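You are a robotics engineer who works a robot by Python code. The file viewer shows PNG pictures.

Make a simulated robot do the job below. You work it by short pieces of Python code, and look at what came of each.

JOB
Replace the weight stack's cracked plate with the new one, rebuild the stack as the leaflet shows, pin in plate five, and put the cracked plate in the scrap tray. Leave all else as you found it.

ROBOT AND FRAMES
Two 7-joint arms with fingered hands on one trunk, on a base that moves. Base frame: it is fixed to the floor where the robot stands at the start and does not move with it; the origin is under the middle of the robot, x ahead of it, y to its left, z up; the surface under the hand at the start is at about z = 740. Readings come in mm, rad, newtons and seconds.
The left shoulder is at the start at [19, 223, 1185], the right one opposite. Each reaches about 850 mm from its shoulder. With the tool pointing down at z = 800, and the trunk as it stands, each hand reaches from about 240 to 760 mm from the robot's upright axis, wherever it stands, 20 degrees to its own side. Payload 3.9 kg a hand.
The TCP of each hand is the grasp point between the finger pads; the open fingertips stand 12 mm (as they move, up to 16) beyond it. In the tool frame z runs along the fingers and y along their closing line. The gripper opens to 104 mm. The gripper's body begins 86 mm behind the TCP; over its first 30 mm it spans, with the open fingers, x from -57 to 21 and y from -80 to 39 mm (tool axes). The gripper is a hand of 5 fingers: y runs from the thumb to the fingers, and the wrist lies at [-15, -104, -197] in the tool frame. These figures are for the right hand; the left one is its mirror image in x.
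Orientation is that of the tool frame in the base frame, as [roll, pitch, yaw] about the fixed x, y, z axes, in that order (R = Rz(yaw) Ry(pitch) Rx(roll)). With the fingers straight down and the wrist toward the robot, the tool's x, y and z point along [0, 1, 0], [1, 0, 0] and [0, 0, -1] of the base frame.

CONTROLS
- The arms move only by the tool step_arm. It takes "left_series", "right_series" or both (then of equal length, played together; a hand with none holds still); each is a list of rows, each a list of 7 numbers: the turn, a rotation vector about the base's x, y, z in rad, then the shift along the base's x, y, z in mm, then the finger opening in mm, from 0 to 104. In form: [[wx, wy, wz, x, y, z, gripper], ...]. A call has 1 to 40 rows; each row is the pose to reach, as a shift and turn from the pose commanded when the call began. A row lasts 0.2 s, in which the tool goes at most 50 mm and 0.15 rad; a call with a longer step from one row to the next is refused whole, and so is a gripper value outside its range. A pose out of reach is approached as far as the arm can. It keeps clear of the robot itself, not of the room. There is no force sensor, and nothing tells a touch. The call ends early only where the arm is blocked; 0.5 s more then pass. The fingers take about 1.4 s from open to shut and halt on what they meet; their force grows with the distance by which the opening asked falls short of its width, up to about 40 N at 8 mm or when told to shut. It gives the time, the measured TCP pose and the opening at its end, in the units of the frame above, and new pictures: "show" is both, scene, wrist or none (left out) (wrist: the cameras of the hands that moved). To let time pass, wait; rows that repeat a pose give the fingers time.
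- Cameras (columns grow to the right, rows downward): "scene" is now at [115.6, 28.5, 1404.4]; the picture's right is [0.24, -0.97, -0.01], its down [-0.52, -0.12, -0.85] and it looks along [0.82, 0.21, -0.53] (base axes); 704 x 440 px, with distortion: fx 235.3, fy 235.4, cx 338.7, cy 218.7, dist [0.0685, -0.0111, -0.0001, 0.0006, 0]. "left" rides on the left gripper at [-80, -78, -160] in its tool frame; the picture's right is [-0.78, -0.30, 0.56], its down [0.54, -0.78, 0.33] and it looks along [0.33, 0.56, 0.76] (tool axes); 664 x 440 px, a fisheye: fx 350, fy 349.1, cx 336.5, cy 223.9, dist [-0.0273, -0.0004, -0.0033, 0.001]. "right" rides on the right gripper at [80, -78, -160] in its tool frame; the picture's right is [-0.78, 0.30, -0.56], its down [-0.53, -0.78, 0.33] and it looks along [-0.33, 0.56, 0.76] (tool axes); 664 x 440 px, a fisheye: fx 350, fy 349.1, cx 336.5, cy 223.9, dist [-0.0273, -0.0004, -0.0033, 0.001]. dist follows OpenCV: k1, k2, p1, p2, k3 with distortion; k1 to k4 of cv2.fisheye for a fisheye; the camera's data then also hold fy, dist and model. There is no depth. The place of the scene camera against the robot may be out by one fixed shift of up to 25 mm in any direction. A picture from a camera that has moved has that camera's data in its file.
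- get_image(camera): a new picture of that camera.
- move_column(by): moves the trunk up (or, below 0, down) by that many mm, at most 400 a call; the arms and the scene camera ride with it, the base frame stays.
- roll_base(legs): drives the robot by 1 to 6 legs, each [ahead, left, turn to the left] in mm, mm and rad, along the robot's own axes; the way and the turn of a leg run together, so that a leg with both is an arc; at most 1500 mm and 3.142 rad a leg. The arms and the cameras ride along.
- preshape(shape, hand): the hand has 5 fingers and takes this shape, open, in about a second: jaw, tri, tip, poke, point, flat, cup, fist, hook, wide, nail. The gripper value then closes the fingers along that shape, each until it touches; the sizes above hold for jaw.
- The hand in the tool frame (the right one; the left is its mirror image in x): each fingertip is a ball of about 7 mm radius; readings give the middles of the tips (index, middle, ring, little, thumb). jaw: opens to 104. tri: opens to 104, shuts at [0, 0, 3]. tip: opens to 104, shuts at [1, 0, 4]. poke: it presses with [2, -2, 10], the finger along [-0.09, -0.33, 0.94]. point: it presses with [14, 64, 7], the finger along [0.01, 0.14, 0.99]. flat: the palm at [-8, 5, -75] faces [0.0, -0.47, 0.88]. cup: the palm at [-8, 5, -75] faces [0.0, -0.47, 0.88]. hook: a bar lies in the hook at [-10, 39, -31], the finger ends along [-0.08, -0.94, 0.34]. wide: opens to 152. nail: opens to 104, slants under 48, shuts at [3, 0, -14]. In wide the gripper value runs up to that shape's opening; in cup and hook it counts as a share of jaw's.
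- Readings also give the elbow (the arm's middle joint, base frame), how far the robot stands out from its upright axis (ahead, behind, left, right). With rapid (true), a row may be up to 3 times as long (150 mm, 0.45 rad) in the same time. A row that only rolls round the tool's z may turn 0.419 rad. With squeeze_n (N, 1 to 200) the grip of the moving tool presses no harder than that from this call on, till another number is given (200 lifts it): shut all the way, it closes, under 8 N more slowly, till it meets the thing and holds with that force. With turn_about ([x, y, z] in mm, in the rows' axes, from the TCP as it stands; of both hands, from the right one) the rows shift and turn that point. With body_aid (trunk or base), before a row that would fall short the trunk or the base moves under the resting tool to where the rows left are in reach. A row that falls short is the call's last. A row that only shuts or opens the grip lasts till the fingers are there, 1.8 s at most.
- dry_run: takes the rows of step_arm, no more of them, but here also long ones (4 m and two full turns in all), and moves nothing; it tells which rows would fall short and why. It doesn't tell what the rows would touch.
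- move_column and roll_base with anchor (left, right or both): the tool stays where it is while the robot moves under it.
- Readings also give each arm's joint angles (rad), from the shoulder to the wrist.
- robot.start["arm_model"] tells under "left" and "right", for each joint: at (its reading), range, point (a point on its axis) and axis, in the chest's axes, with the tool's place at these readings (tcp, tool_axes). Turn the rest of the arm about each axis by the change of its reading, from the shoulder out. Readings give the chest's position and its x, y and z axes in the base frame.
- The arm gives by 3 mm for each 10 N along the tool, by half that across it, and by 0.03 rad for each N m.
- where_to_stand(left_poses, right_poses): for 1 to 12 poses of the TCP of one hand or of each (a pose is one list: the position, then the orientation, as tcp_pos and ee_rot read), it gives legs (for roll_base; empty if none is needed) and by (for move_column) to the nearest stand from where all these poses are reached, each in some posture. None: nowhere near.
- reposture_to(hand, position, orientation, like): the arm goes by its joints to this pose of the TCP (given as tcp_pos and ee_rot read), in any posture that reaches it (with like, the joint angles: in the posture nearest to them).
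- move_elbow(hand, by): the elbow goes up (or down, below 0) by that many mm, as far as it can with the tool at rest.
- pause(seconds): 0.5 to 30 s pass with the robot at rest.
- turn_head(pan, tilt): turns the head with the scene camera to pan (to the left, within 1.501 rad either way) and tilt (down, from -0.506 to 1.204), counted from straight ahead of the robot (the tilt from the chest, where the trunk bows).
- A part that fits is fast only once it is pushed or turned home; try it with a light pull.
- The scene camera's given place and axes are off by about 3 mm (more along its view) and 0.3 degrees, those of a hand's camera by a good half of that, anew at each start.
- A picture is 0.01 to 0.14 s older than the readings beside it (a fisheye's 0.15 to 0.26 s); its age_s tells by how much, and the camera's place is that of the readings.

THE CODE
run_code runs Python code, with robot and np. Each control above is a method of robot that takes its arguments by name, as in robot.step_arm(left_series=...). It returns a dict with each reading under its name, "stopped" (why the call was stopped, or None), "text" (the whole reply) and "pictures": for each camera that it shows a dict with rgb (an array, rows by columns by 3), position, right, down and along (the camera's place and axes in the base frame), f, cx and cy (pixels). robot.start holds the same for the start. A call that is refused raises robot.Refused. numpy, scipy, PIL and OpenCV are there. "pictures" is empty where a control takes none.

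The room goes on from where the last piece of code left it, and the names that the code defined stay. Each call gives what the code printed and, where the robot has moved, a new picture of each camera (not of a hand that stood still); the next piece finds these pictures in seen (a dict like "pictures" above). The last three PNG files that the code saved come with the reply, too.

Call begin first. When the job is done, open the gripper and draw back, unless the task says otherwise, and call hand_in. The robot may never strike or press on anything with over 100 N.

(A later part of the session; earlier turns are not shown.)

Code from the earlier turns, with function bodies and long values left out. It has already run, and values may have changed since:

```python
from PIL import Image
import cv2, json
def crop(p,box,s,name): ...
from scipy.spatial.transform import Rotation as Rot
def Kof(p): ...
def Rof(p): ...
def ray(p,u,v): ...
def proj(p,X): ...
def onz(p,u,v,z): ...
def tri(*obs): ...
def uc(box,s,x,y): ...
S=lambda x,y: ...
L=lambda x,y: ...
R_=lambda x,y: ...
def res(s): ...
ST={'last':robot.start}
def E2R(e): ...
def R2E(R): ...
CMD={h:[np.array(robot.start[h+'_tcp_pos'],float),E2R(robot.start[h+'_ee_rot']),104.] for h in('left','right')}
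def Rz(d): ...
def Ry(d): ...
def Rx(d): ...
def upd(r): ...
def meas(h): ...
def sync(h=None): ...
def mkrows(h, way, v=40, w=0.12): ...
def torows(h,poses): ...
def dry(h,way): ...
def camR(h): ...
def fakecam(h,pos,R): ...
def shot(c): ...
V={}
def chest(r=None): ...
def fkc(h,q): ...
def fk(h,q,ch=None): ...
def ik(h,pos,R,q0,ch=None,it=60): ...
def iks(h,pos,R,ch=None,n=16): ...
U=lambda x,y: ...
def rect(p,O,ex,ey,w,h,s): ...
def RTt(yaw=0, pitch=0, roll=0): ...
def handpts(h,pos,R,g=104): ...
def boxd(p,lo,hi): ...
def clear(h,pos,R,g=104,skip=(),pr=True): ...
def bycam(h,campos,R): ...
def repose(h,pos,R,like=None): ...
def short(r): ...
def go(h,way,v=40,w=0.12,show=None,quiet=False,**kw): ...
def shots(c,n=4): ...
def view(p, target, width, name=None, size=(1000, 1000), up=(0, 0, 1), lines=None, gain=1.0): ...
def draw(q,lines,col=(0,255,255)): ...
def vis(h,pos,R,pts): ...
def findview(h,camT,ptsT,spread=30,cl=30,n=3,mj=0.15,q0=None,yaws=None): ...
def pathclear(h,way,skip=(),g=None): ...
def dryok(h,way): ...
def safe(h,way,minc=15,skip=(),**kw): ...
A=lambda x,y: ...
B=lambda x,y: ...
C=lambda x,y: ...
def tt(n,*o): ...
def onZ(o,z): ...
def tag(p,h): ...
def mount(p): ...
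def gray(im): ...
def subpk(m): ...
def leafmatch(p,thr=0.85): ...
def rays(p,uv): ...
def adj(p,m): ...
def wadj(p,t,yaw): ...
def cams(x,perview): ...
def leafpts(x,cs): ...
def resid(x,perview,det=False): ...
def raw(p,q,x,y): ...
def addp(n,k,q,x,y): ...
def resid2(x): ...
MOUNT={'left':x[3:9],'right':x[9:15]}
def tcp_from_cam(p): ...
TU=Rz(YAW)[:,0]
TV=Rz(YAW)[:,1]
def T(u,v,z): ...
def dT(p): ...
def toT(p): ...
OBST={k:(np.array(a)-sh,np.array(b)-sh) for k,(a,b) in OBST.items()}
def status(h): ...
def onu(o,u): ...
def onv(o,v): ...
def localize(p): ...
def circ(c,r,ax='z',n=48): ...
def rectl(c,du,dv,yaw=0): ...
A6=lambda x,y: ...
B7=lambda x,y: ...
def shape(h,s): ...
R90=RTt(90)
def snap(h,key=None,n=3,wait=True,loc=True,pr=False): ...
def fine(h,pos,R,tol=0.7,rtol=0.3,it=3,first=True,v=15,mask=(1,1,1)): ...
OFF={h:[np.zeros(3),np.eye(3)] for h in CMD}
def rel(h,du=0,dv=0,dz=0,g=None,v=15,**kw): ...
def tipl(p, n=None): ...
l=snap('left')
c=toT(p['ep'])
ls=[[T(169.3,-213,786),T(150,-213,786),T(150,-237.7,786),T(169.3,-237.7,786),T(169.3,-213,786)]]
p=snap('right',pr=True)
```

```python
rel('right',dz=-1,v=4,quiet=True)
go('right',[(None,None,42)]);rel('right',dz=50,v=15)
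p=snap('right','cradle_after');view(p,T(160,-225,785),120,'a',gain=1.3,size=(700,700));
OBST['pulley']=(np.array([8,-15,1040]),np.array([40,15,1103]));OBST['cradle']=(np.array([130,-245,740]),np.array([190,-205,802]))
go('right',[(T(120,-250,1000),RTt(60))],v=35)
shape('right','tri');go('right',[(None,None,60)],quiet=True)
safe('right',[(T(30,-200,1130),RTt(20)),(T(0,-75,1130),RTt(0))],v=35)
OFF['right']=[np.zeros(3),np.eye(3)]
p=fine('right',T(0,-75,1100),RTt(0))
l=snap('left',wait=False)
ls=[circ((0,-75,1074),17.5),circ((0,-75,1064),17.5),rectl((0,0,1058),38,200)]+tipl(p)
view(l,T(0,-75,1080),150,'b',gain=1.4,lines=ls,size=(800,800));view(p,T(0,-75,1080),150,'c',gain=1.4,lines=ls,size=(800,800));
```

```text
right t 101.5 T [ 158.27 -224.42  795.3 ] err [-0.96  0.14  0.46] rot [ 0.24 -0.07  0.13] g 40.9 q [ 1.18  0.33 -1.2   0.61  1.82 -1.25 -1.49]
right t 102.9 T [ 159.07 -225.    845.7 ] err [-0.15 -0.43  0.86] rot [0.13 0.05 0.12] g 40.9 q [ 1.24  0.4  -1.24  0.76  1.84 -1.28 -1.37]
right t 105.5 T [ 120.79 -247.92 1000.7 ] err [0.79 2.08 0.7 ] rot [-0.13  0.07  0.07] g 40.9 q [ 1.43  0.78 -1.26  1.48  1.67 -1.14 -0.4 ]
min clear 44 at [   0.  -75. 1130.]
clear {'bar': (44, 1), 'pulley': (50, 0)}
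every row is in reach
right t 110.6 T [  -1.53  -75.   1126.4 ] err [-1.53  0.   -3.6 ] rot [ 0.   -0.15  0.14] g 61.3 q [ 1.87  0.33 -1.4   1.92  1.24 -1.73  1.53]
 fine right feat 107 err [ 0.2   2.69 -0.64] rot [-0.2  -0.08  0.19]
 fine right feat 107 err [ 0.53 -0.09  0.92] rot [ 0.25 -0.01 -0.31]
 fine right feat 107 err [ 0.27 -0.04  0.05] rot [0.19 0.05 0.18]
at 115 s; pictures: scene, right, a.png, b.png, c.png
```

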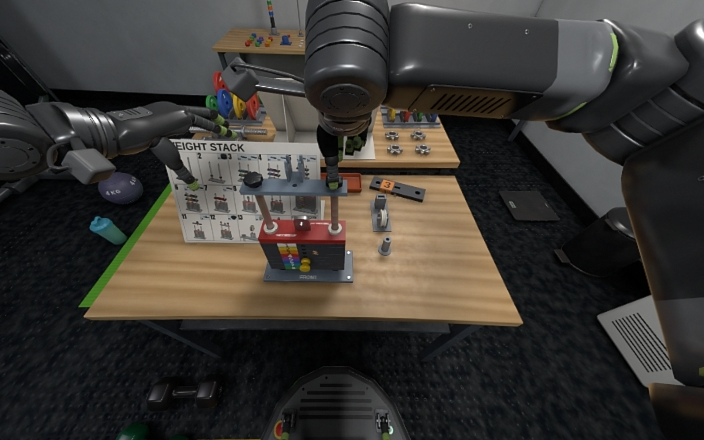

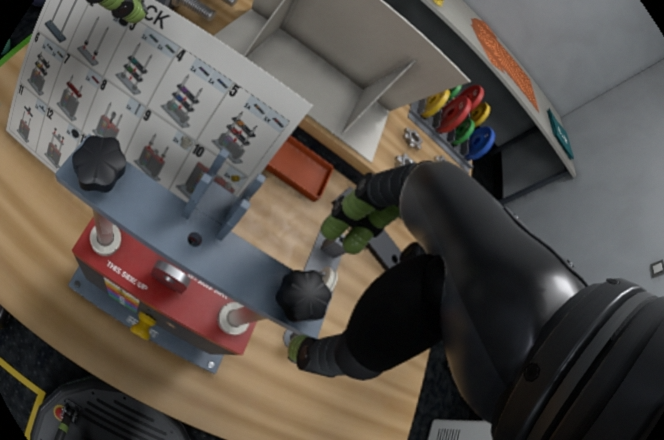

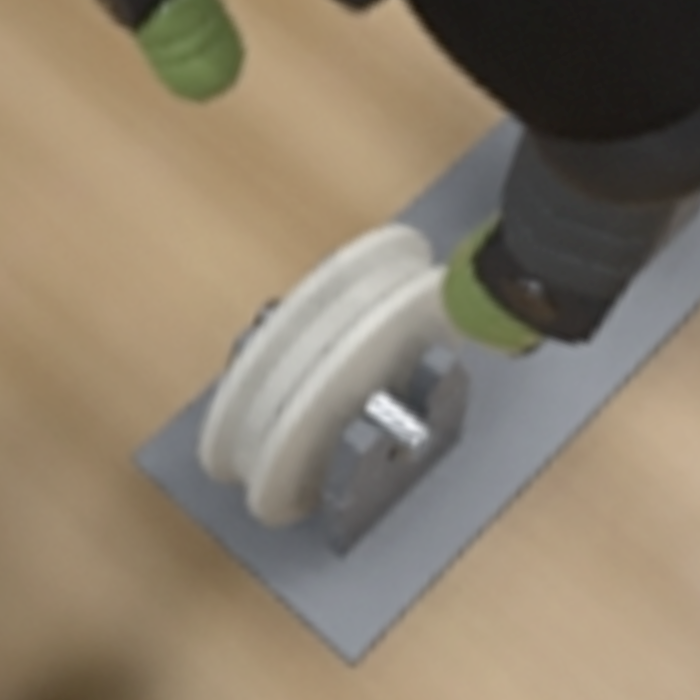

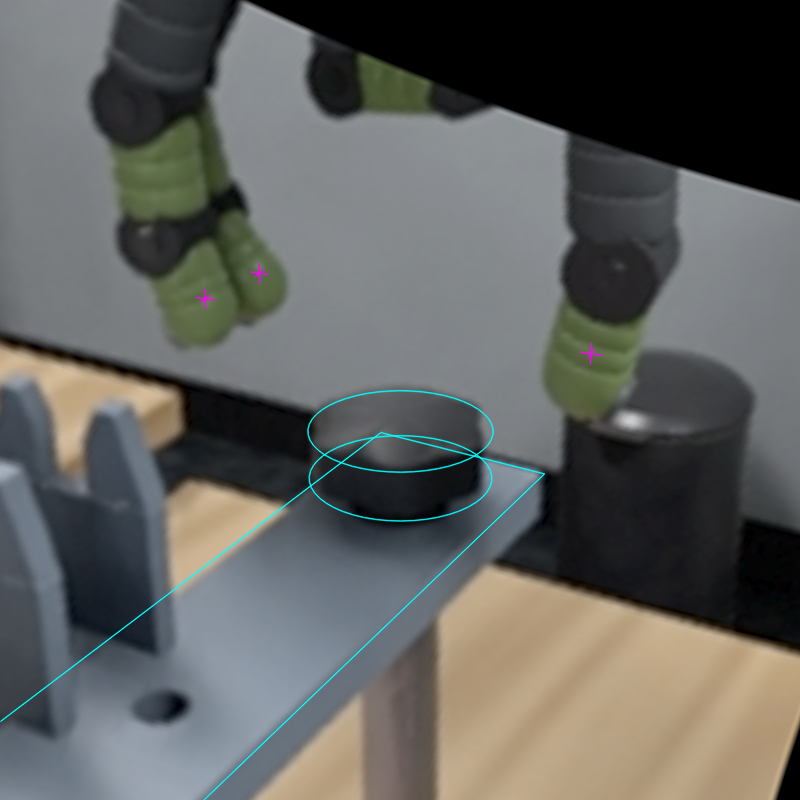

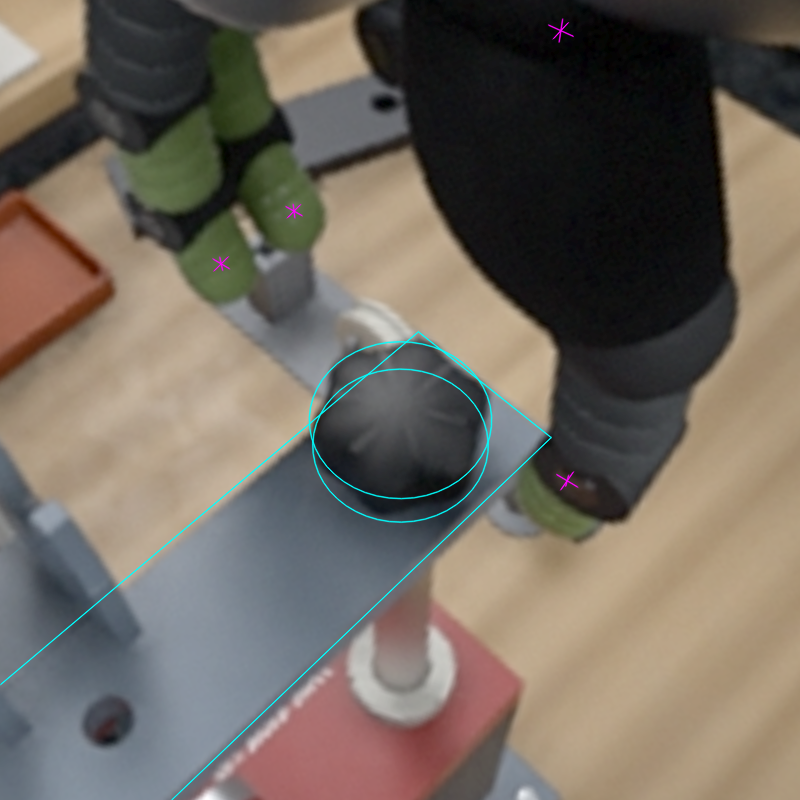

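```python
def top(p,c,w,h=None,s=10,gain=1.0,lines=None,name=None):
    # rectified on the horizontal plane through c (T coords); up = +u, right = -v
    h=h or w;im=rect(p,T(c[0]+h/2,c[1]+w/2,c[2]),-TV,-TU,w,h,s)
    if gain!=1: im=(255*(im/255.)**(1/gain)).astype(np.uint8)
    im=np.ascontiguousarray(im)
    for l in (lines or []):
        t=np.array([toT(x) for x in l]);uv=np.stack([(c[1]+w/2-t[:,1])*s-.5,(c[0]+h/2-t[:,0])*s-.5],1)
        cv2.polylines(im,[np.round(uv*16).astype(np.int32)],False,(0,255,255),1,cv2.LINE_AA,4)
    if name: Image.fromarray(im).save(name+'.png')
    return im
def cross(c,r=20): return [[T(c[0]-r,c[1],c[2]),T(c[0]+r,c[1],c[2])],[T(c[0],c[1]-r,c[2]),T(c[0],c[1]+r,c[2])]]
V['knobs']=p
Image.fromarray(np.hstack([top(p,(0,v,1074),50,s=12,gain=1.8,lines=[circ((0,v,1074),17.5)]+cross((0,v,1074))) for v in (75,-75)])).save('a.png')
```

```text
at 115 s; pictures: a.png
```

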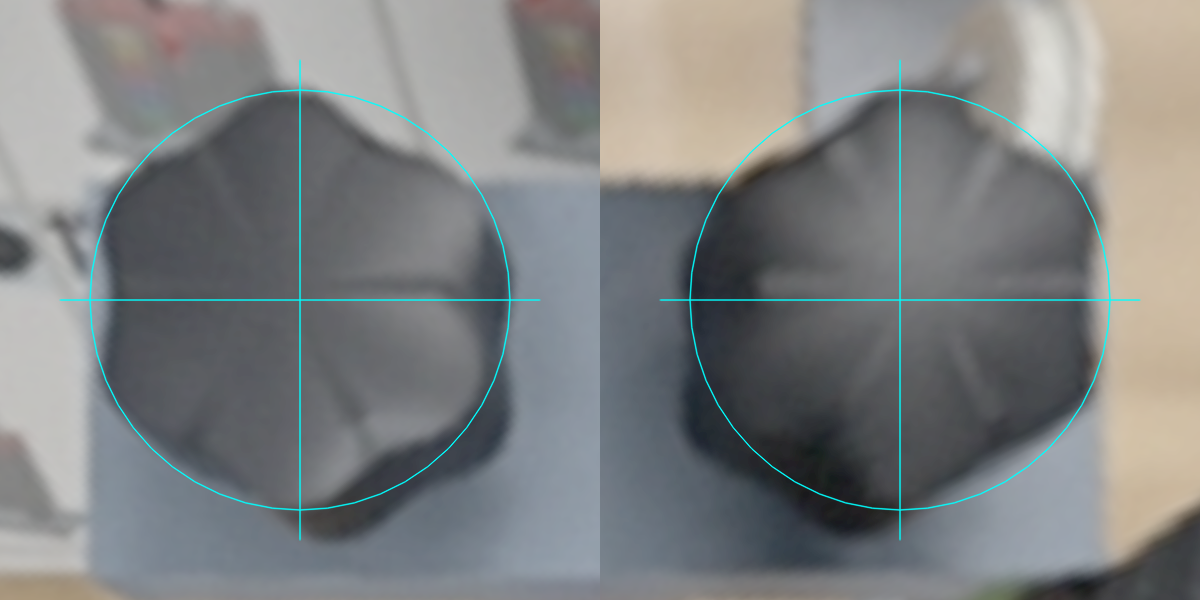

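```python
R30=RTt(30)
go('right',[(T(0,-75,1100)+OFF['right'][0],R30,55)],quiet=True)
fine('right',T(0.3,-75,1074.5),R30,it=2)
go('right',[(None,None,0)],squeeze_n=15);print(ST['last']['right_fingertips'])
l=snap('left');i1=view(l,T(0,-75,1075),90,gain=1.6,size=(600,600))['out']
rel('right',dz=5,v=2.5)
l=snap('left');i2=view(l,T(0,-75,1075),90,gain=1.6,size=(600,600))['out'];status('right');print(ST['last']['right_fingertips'])
Image.fromarray(np.hstack([i1,i2])).save('a.png')
```

```text
fine right feat 84 err [ 0.01 -2.4   0.33] rot [-0.19  0.22  0.06]
 fine right feat 85 err [-0.2   1.18 -0.81] rot [ 0.08 -0.15  0.13]
 fine right feat 84 err [-0.38  0.45  0.6 ] rot [ 0.09 -0.18  0.11]
right t 121.8 T [  -0.36  -74.71 1075.  ] err [-0.2   1.47  0.33] rot [-0.05 -0.13 -0.02] g 25.6 q [ 1.69  0.49 -1.38  2.    1.19 -1.4   1.02]
[[9.5, 19.0, 4.0], [-8.7, 19.6, 4.4], [-24.8, -6.9, -59.8], [-36.0, -8.6, -66.7], [1.0, -21.6, 2.4]]
right t 123.1 T [  -0.43  -75.53 1075.8 ] err [-0.26  0.65 -3.87] rot [-0.25  0.22  0.04] g 23.6 q [ 1.69  0.49 -1.38  2.    1.2  -1.4   1.01]
right t 123.6 T [  -0.31  -75.61 1075.8 ] err [-0.15  0.57 -3.87] rot [-0.2   0.12  0.04] g 23.6 q [ 1.69  0.49 -1.38  2.    1.2  -1.4   1.01]
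[[9.4, 18.7, 3.9], [-8.7, 19.6, 4.4], [-25.0, -3.6, -65.5], [-37.0, -4.9, -69.7], [1.7, -22.1, 3.0]]
at 124 s; pictures: scene, right, a.png
```

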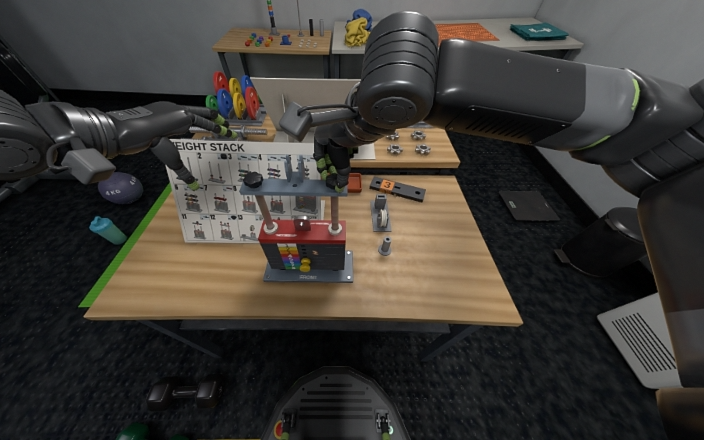

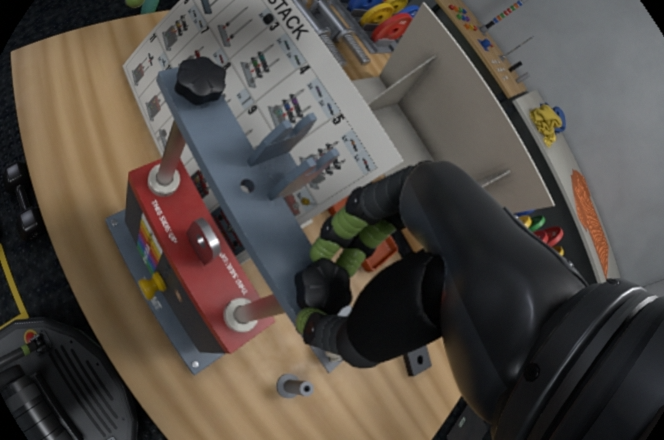

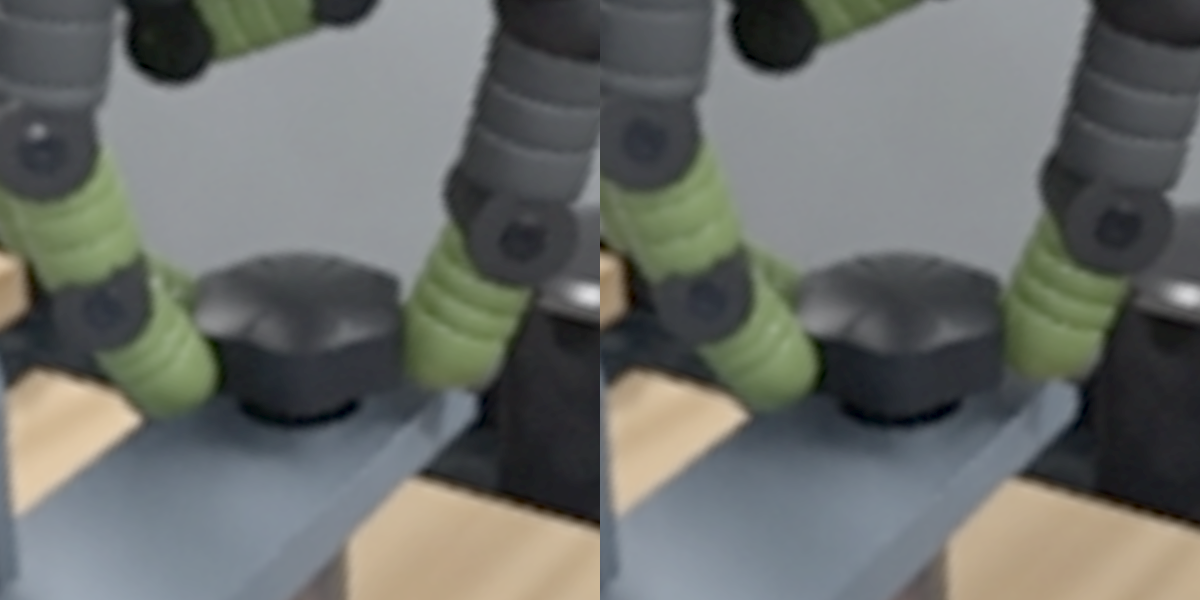

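```python
rel('right',dz=-4,v=2.5,quiet=True)
def turn(h,deg,dz=0,w=0.08,**kw):
    n=max(1,int(np.ceil(abs(np.radians(deg))/w)));p,R,_=CMD[h]
    return go(h,[(p+np.array([0,0,dz*i/n]),Rz(deg*i/n)@R) for i in range(1,n+1)],w=0.2,**kw)
turn('right',25)
l=snap('left');i3=view(l,T(0,-75,1075),90,gain=1.6,size=(600,600))['out'];status('right');print(ST['last']['right_fingertips'])
Image.fromarray(np.hstack([i1,i3])).save('a.png')
p=snap('right',wait=False);top(p,(0,-75,1074),60,s=10,gain=1.8,lines=[circ((0,-75,1074),17.5)]+cross((0,-75,1074)),name='b');
```

```text
right t 126.0 T [   0.38  -76.1  1075.7 ] err [0.54 0.07 0.03] rot [0.01 0.07 0.19] g 25.1 q [ 1.65  0.56 -1.33  1.92  1.42 -1.22  0.45]
right t 126.5 T [   0.47  -76.09 1075.7 ] err [0.64 0.09 0.03] rot [0.01 0.07 0.19] g 25.1 q [ 1.64  0.56 -1.33  1.92  1.42 -1.22  0.45]
[[9.4, 18.7, 3.9], [-8.7, 19.6, 4.4], [-25.0, -3.6, -65.5], [-37.0, -4.9, -69.7], [1.7, -22.1, 3.0]]
at 127 s; pictures: scene, right, a.png, b.png
```

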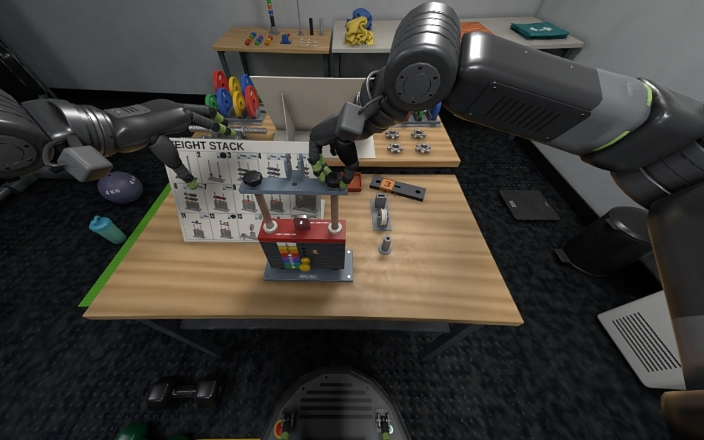

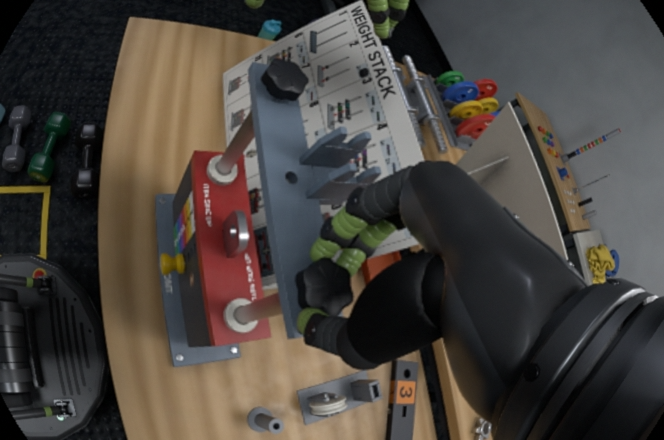

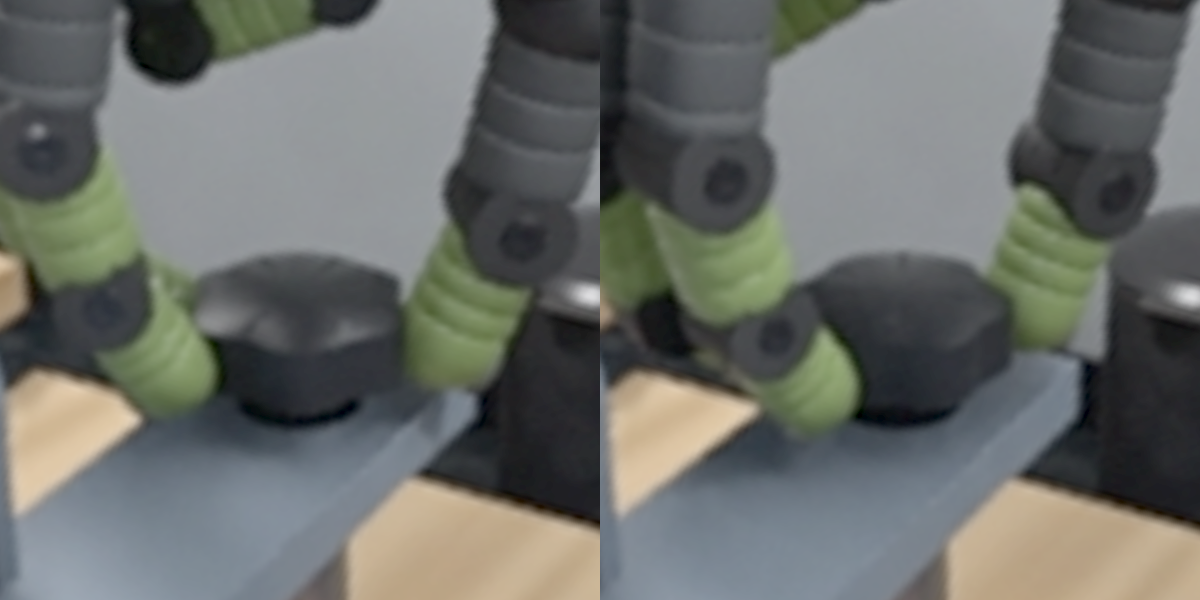

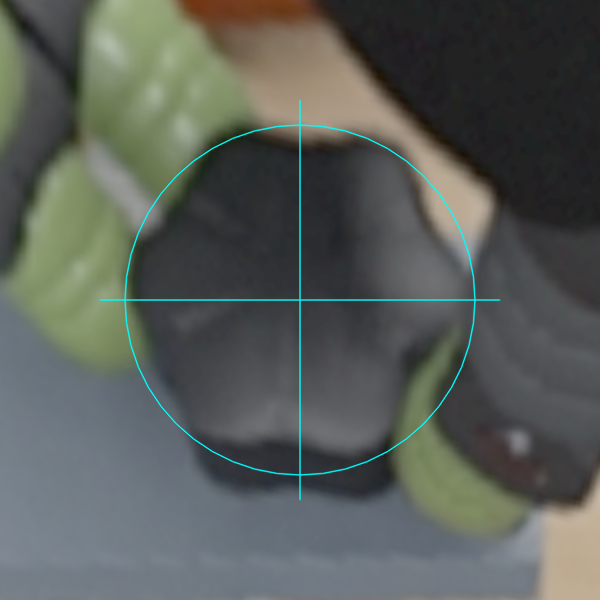

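```python
p0,R_0,_=CMD['right']
dryok('right',[(p0,Rz(30)@R_0),(p0,Rz(65)@R_0),(p0,Rz(95)@R_0)])
turn('right',65,dz=0.3)
l=snap('left');i4=view(l,T(0,-75,1075),90,gain=1.6,size=(600,600))['out'];status('right')
rel('right',dz=3,v=1.5)
l=snap('left');i5=view(l,T(0,-75,1075),90,gain=1.6,size=(600,600))['out'];status('right')
Image.fromarray(np.hstack([i1,i4,i5])).save('a.png')
```

```text
every row is in reach
right t 130.0 T [  -1.48  -77.12 1074.6 ] err [-1.32 -0.94 -1.37] rot [ 0.26 -0.04  0.06] g 25.7 q [ 1.53  0.36 -1.19  1.43  2.   -1.55 -0.95]
right t 130.5 T [  -1.4   -77.01 1074.6 ] err [-1.24 -0.83 -1.37] rot [ 0.16 -0.1   0.06] g 25.7 q [ 1.53  0.36 -1.19  1.43  2.   -1.55 -0.95]
right t 131.0 T [  -1.29  -77.09 1075.  ] err [-1.12 -0.91 -3.97] rot [ 0.13 -0.05  0.18] g 25.5 q [ 1.53  0.36 -1.19  1.43  2.   -1.56 -0.95]
right t 131.5 T [  -1.29  -77.09 1075.1 ] err [-1.12 -0.91 -3.87] rot [ 0.13 -0.05  0.18] g 25.5 q [ 1.53  0.36 -1.19  1.43  2.   -1.56 -0.95]
at 132 s; pictures: scene, right, a.png
```

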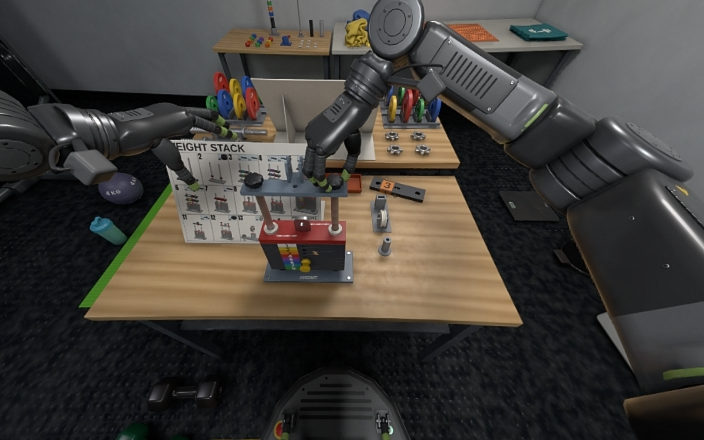

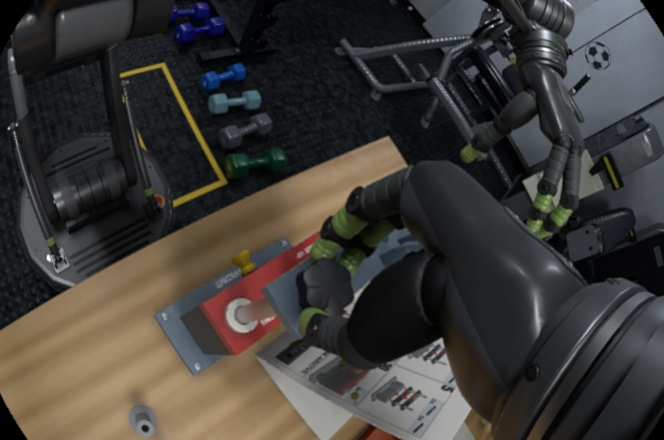

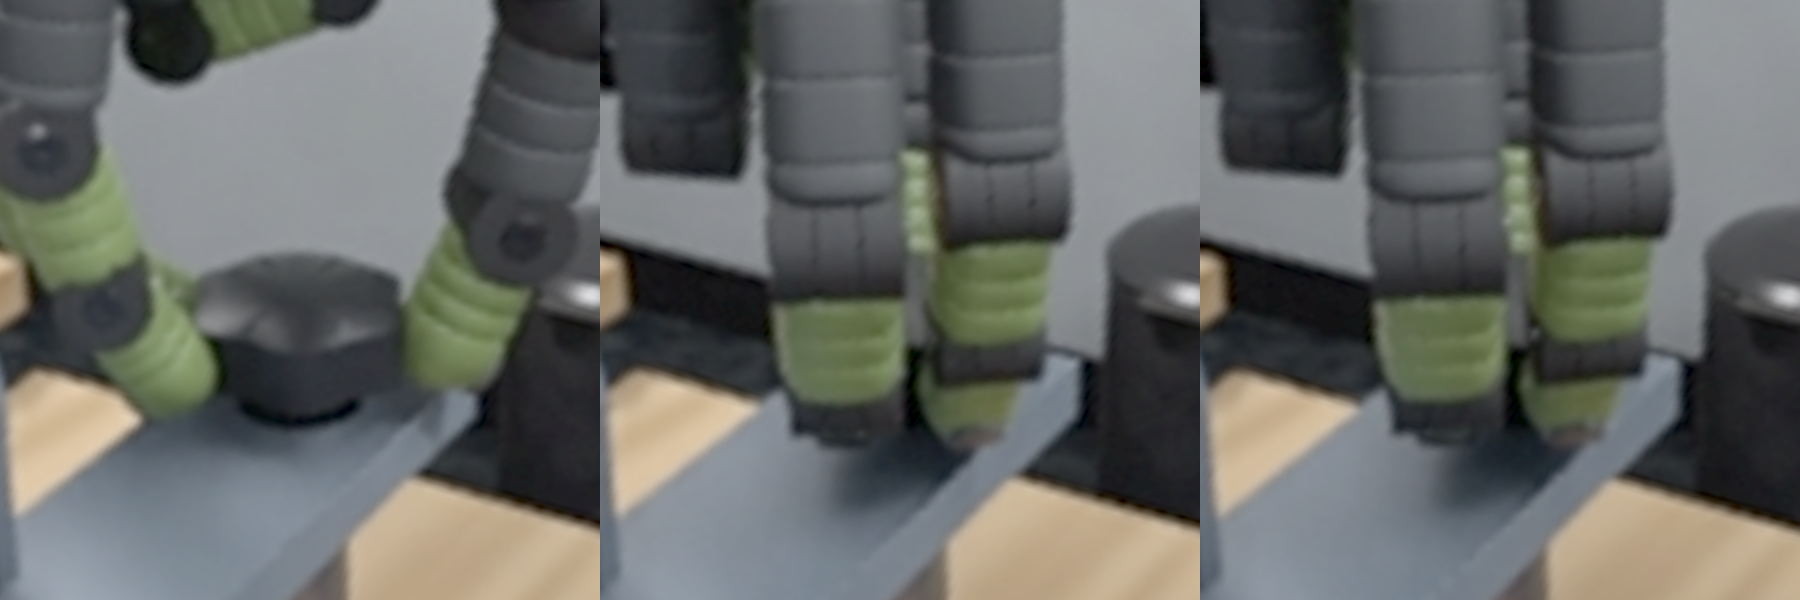

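```python
rel('right',dz=-2.5,v=1.5,quiet=True)
turn('right',30,dz=0.1)
go('right',[(None,None,55)],quiet=True)
rel('right',dz=8,quiet=True)
turn('right',-120,w=0.14)
l=snap('left');i6=view(l,T(0,-75,1070),60,gain=1.6,size=(600,600))['out']
l0=localize(adj(V['l5'],MOUNT['left']))[0];i0=view(l0,T(0,-75,1070),60,gain=1.6,size=(600,600))['out']
im=np.hstack([i0,i6]);im[::50,:,1]=255
Image.fromarray(im).save('a.png')
```

```text
right t 134.0 T [  -1.12  -77.47 1074.9 ] err [-0.96 -1.29 -1.67] rot [-0.01  0.11  0.03] g 26.0 q [ 1.61  0.2  -1.29  1.17  2.14 -1.83 -1.47]
right t 139.5 T [   0.64  -77.08 1085.9 ] err [ 0.8  -0.9   1.33] rot [-0.06  0.   -0.3 ] g 55.1 q [ 1.96  0.51 -1.64  1.99  1.33 -1.2   1.08]
at 140 s; pictures: scene, right, a.png
```

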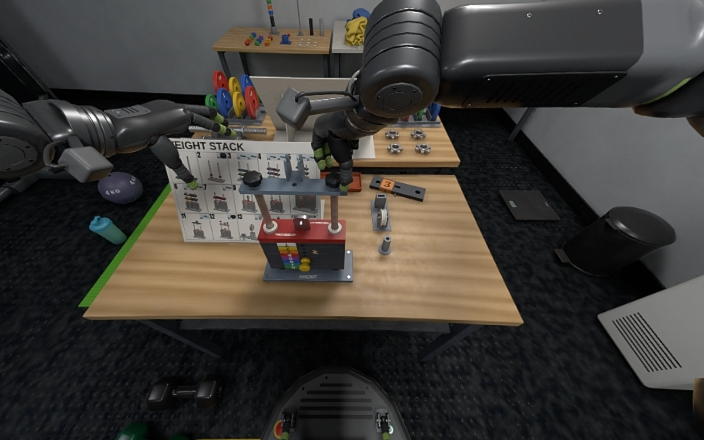

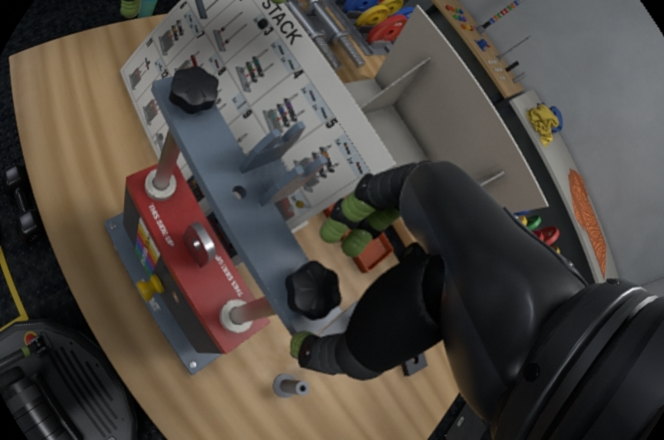

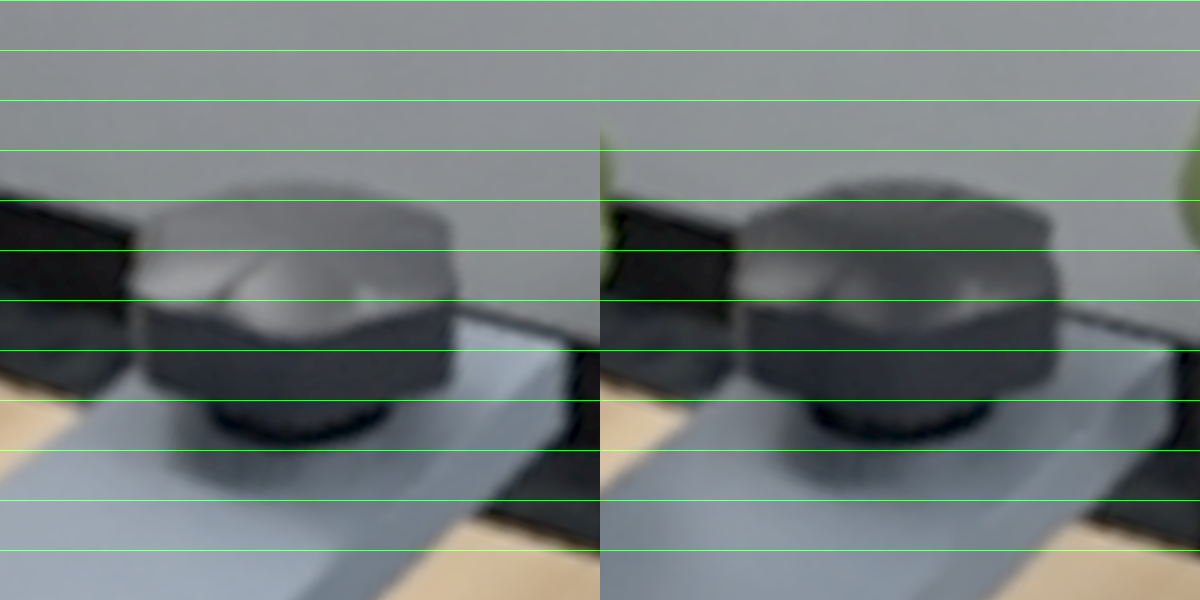

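```python
TURNED={'R':120}
p0,R_0,_=CMD['right']
dryok('right',[(p0,Rz(-30)@R_0),(p0,Rz(-60)@R_0)])
def stroke(h,c,z,y0,y1,pitch=1.5,sq=15,gopen=52,bias=0.5,test=True):
    R=RTt(y0)
    cur=np.degrees(Rot.from_matrix(CMD[h][1]@R.T).as_rotvec()[2])
    if abs(cur)>3: turn(h,-cur,w=0.14,quiet=True)
    fine(h,T(c[0],c[1],z),R,it=1,tol=0.9,rtol=0.5)
    go(h,[(None,None,0)],squeeze_n=sq,quiet=True)
    z0=meas(h)[0][2]
    turn(h,y1-y0,dz=pitch*(y1-y0)/360+bias,w=0.1)
    if test:
        z1=meas(h)[0][2];rel(h,dz=3,v=1.5,quiet=True);upd(robot.pause(seconds=0.5));z2=meas(h)[0][2]
        print('  z',z0,z1,z2,'pull rise',z2-z1)
        if z2-z1>2.0: return True
        rel(h,dz=-3,v=1.5,quiet=True)
    go(h,[(None,None,gopen)],quiet=True)
    return False
free=False
for i in range(2):
    free=stroke('right',(0.3,-75),1075+0.5*i,30,150);TURNED['R']+=120
    if free: break
if not free:
    rel('right',dz=8,quiet=True);turn('right',-120,w=0.14)
l=snap('left');i7=view(l,T(0,-75,1070),60,gain=1.6,size=(600,600))['out']
im=np.hstack([i0,i6,i7]);im[::50,:,1]=255
Image.fromarray(im).save('a.png');print(TURNED,free)
```

```text
every row is in reach
 fine right feat 83 err [ 0.01 -0.55  0.77] rot [ 0.01  0.05 -0.05]
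right t 147.7 T [  -0.76  -77.2  1075.8 ] err [-0.6  -1.03 -0.37] rot [0.42 0.39 0.26] g 25.5 q [ 1.66  0.21 -1.36  1.17  2.2  -1.79 -1.5 ]
  z 1075.2 1075.8 1077.2 pull rise 1.400000000000091
 fine right feat 84 err [ 0.64 -1.12  1.11] rot [0.01 0.02 0.02]
 fine right feat 85 err [-0.17 -0.22  0.69] rot [ 0.02 -0.    0.01]
right t 163.0 T [  -1.82  -74.44 1076.7 ] err [-1.11  0.78  0.98] rot [0.11 0.23 0.05] g 24.9 q [ 1.67  0.21 -1.38  1.17  2.21 -1.78 -1.5 ]
  z 1075.9 1076.7 1076.5 pull rise -0.20000000000004547
right t 171.0 T [  -0.33  -75.51 1084.  ] err [ 0.38 -0.29  0.28] rot [-0.03  0.1   0.  ] g 52.3 q [ 2.04  0.5  -1.73  1.99  1.37 -1.12  1.1 ]
{'R': 360} False
at 171 s; pictures: scene, right, a.png
```

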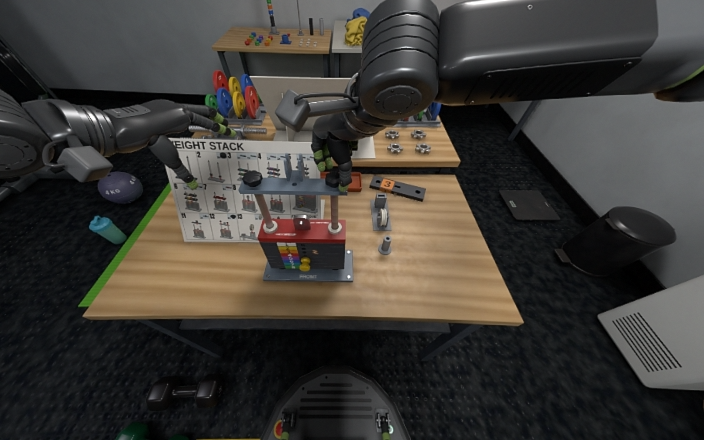

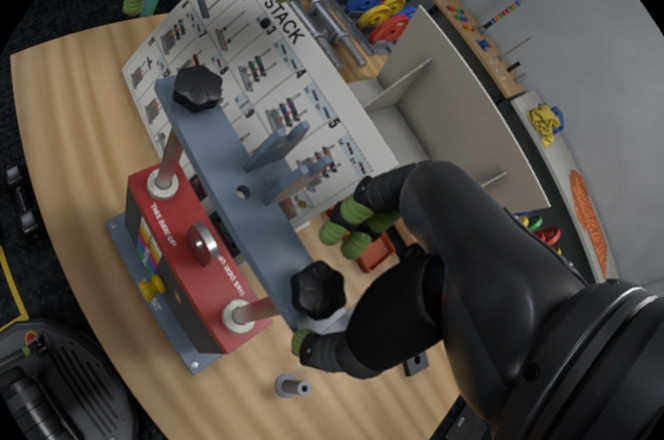

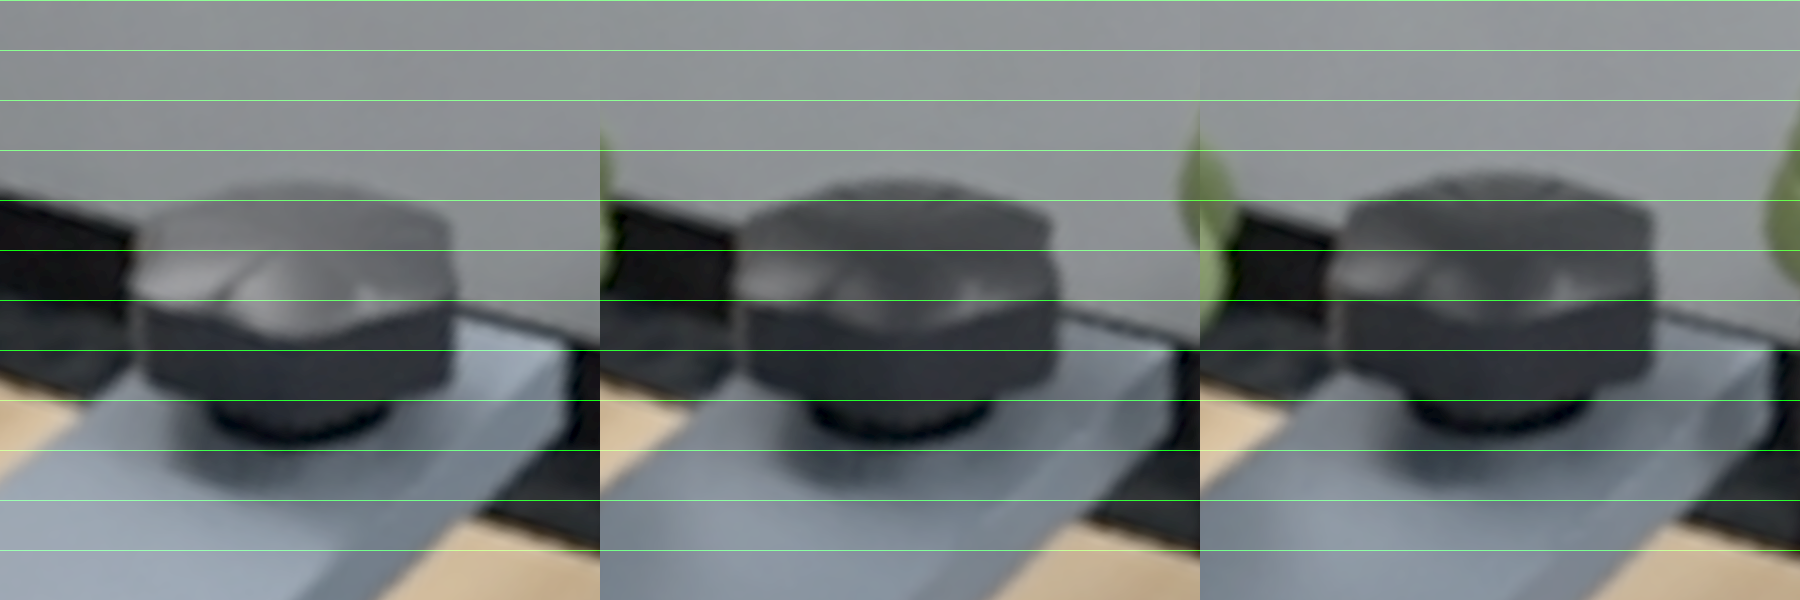

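```python
def stroke(h,c,z,y0,y1,pitch=1.25,sq=15,gopen=52,bias=0.5,test=True,ycur=None):
    R=RTt(y0)
    if ycur is not None and ycur!=y0: turn(h,y0-ycur,w=0.14,quiet=True)
    fine(h,T(c[0],c[1],z),R,it=1,tol=0.9,rtol=0.5)
    go(h,[(None,None,0)],squeeze_n=sq,quiet=True)
    z0=meas(h)[0][2]
    turn(h,y1-y0,dz=pitch*(y1-y0)/360+bias,w=0.1)
    if test:
        z1=meas(h)[0][2];rel(h,dz=4,v=2,quiet=True);upd(robot.pause(seconds=0.5));z2=meas(h)[0][2]
        print('  z',z0,z1,z2,'pull rise',round(z2-z1,1),'err',round(z2-CMD[h][0][2],1))
        if z2-z1>2.5: return True
        rel(h,dz=-4,v=2,quiet=True)
    go(h,[(None,None,gopen)],quiet=True)
    return False
yc=30
for i in range(3):
    free=stroke('right',(0.3,-75),1075+1.25*TURNED['R']/360,-30,150,ycur=yc);yc=150;TURNED['R']+=180
    if free: break
if not free:
    rel('right',dz=8,quiet=True);turn('right',-120,w=0.14);yc=30
l=snap('left');i8=view(l,T(0,-75,1070),60,gain=1.6,size=(600,600))['out']
im=np.hstack([i0,i7,i8]);im[::50,:,1]=255
Image.fromarray(im).save('a.png');print(TURNED,free)
```

```text
fine right feat 66 err [-1.11  2.01  0.3 ] rot [-0.07  0.19  0.28]
 fine right feat 62 err [ 0.38 -0.28 -0.76] rot [-0.1  -0.27 -0.24]
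right t 184.0 T [  -0.27  -76.51 1076.6 ] err [-0.5   0.42  0.26] rot [0.3  0.44 0.15] g 24.4 q [ 1.66  0.21 -1.39  1.17  2.22 -1.77 -1.51]
  z 1074.1 1076.6 1077.1 pull rise 0.5 err -3.2
 fine right feat 62 err [-0.91 -0.18  0.57] rot [-0.3   0.03 -0.4 ]
 fine right feat 62 err [ 0.31 -0.8   1.01] rot [0.13 0.17 0.17]
right t 203.4 T [  -0.68  -75.26 1077.4 ] err [-1.68  1.51  0.92] rot [0.39 0.17 0.41] g 24.0 q [ 1.68  0.21 -1.41  1.16  2.24 -1.77 -1.52]
  z 1077.4 1077.4 1077.9 pull rise 0.5 err -2.6
 fine right feat 66 err [ 1.24 -0.08 -0.35] rot [ 0.35 -0.04  0.07]
 fine right feat 61 err [-0.76  0.13 -0.51] rot [-0.23 -0.    0.05]
right t 222.9 T [  -0.1   -75.68 1077.7 ] err [-0.05  1.03  0.3 ] rot [ 0.4   0.36 -0.05] g 25.0 q [ 1.67  0.22 -1.41  1.17  2.24 -1.76 -1.52]
  z 1075.3 1077.7 1077.3 pull rise -0.4 err -4.1
right t 230.4 T [   1.58  -76.01 1085.7 ] err [1.63 0.7  0.3 ] rot [-0.03  0.05 -0.04] g 52.4 q [ 2.09  0.48 -1.82  1.99  1.38 -1.04  1.12]
{'R': 900} False
at 231 s; pictures: scene, a.png
```

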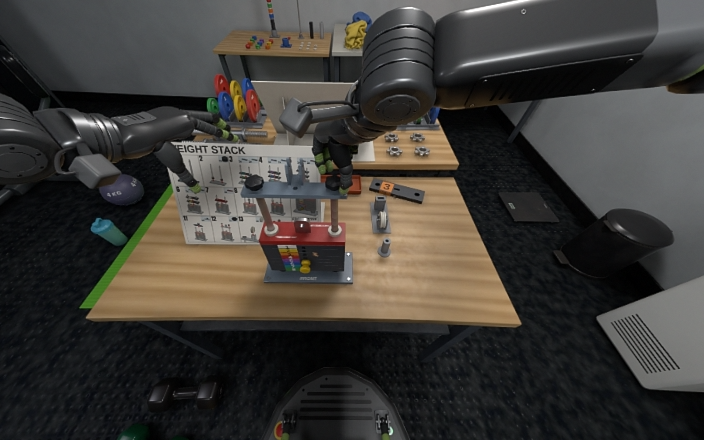

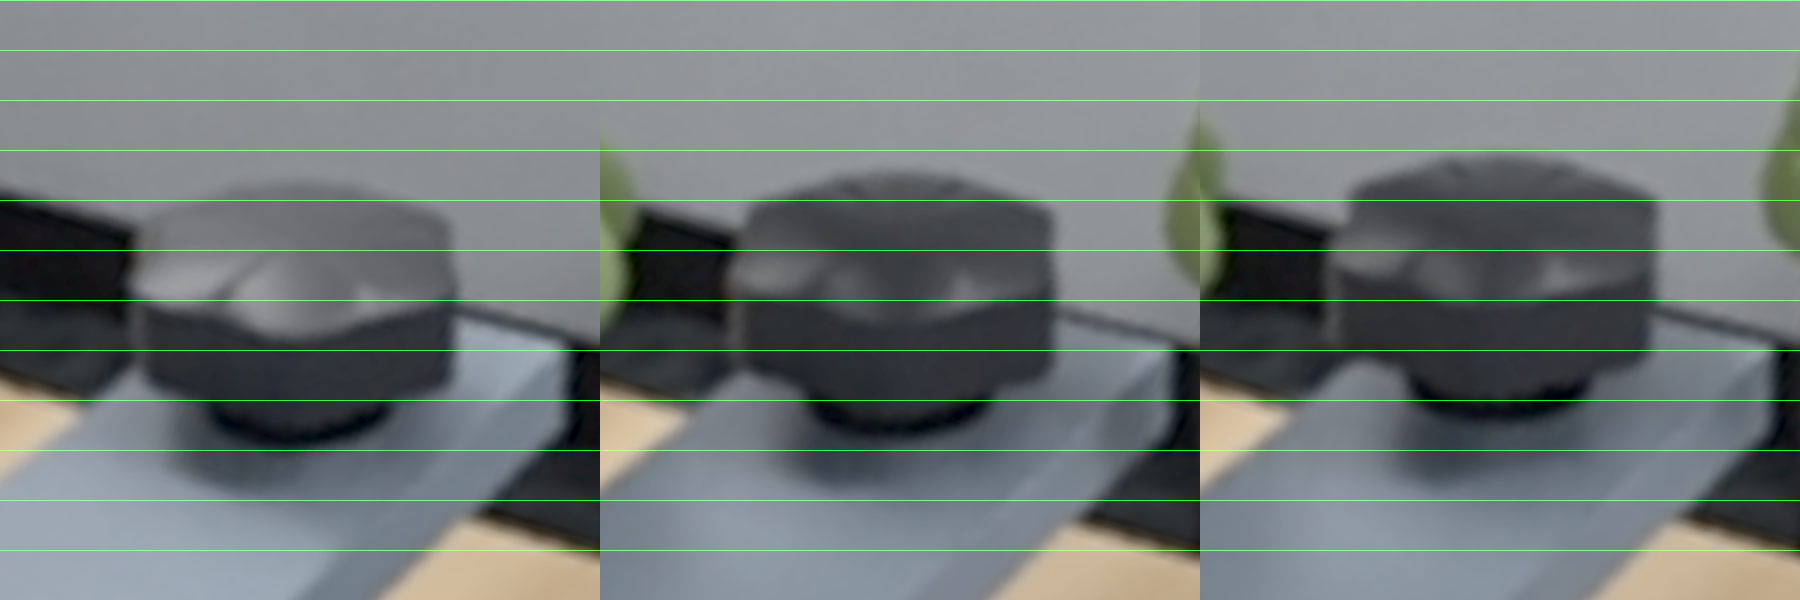

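```python
import time;t0=time.time()
for i in range(4):
    free=stroke('right',(0.3,-75),1075+1.25*TURNED['R']/360,-30,150,ycur=yc);yc=150;TURNED['R']+=180
    if free: break
if not free:
    rel('right',dz=8,quiet=True);turn('right',-120,w=0.14);yc=30
l=snap('left');i9=view(l,T(0,-75,1070),60,gain=1.6,size=(600,600))['out']
im=np.hstack([i0,i8,i9]);im[::50,:,1]=255
Image.fromarray(im).save('a.png');print(TURNED,free,time.time()-t0,chest())
```

```text
fine right feat 63 err [ 0.01 -0.04  0.34] rot [-0.09 -0.15  0.18]
right t 242.8 T [  -1.1   -75.74 1077.3 ] err [-1.05  0.97 -0.73] rot [0.46 0.12 0.  ] g 24.4 q [ 1.69  0.22 -1.43  1.17  2.25 -1.75 -1.52]
  z 1078.3 1077.3 1078.0 pull rise 0.7 err -4.0
 fine right feat 62 err [-0.3  -0.17  0.08] rot [-0.2  -0.09 -0.01]
right t 260.7 T [  -1.13  -74.93 1077.8 ] err [-1.08  1.78 -0.85] rot [ 0.42  0.28 -0.05] g 25.5 q [ 1.7   0.22 -1.45  1.17  2.27 -1.75 -1.53]
  z 1078.2 1077.8 1078.8 pull rise 1.0 err -3.9
 fine right feat 62 err [ 0.21 -0.61  0.75] rot [-0.37 -0.2  -0.1 ]
right t 278.7 T [  -0.71  -75.07 1079.7 ] err [-0.66  1.64  0.42] rot [ 0.26  0.11 -0.05] g 22.5 q [ 1.71  0.22 -1.47  1.16  2.28 -1.74 -1.54]
  z 1079.4 1079.7 1080.6 pull rise 0.9 err -2.7
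 fine right feat 64 err [-0.58  0.38 -0.17] rot [-0.01 -0.08  0.2 ]
right t 297.1 T [   1.12  -75.07 1078.5 ] err [ 1.17  1.64 -1.4 ] rot [0.05 0.1  0.06] g 24.7 q [ 1.72  0.22 -1.5   1.16  2.3  -1.73 -1.55]
  z 1079.4 1078.5 1084.5 pull rise 6.0 err 0.6
{'R': 1620} True 84.64464235305786 (array([ 185.3,  201.6, 1194.5]), array([[ 0.99,  0.15,  0.03],
       [-0.15,  0.99, -0.  ],
       [-0.03, -0.  ,  1.  ]]))
at 299 s; pictures: scene, right, a.png
```

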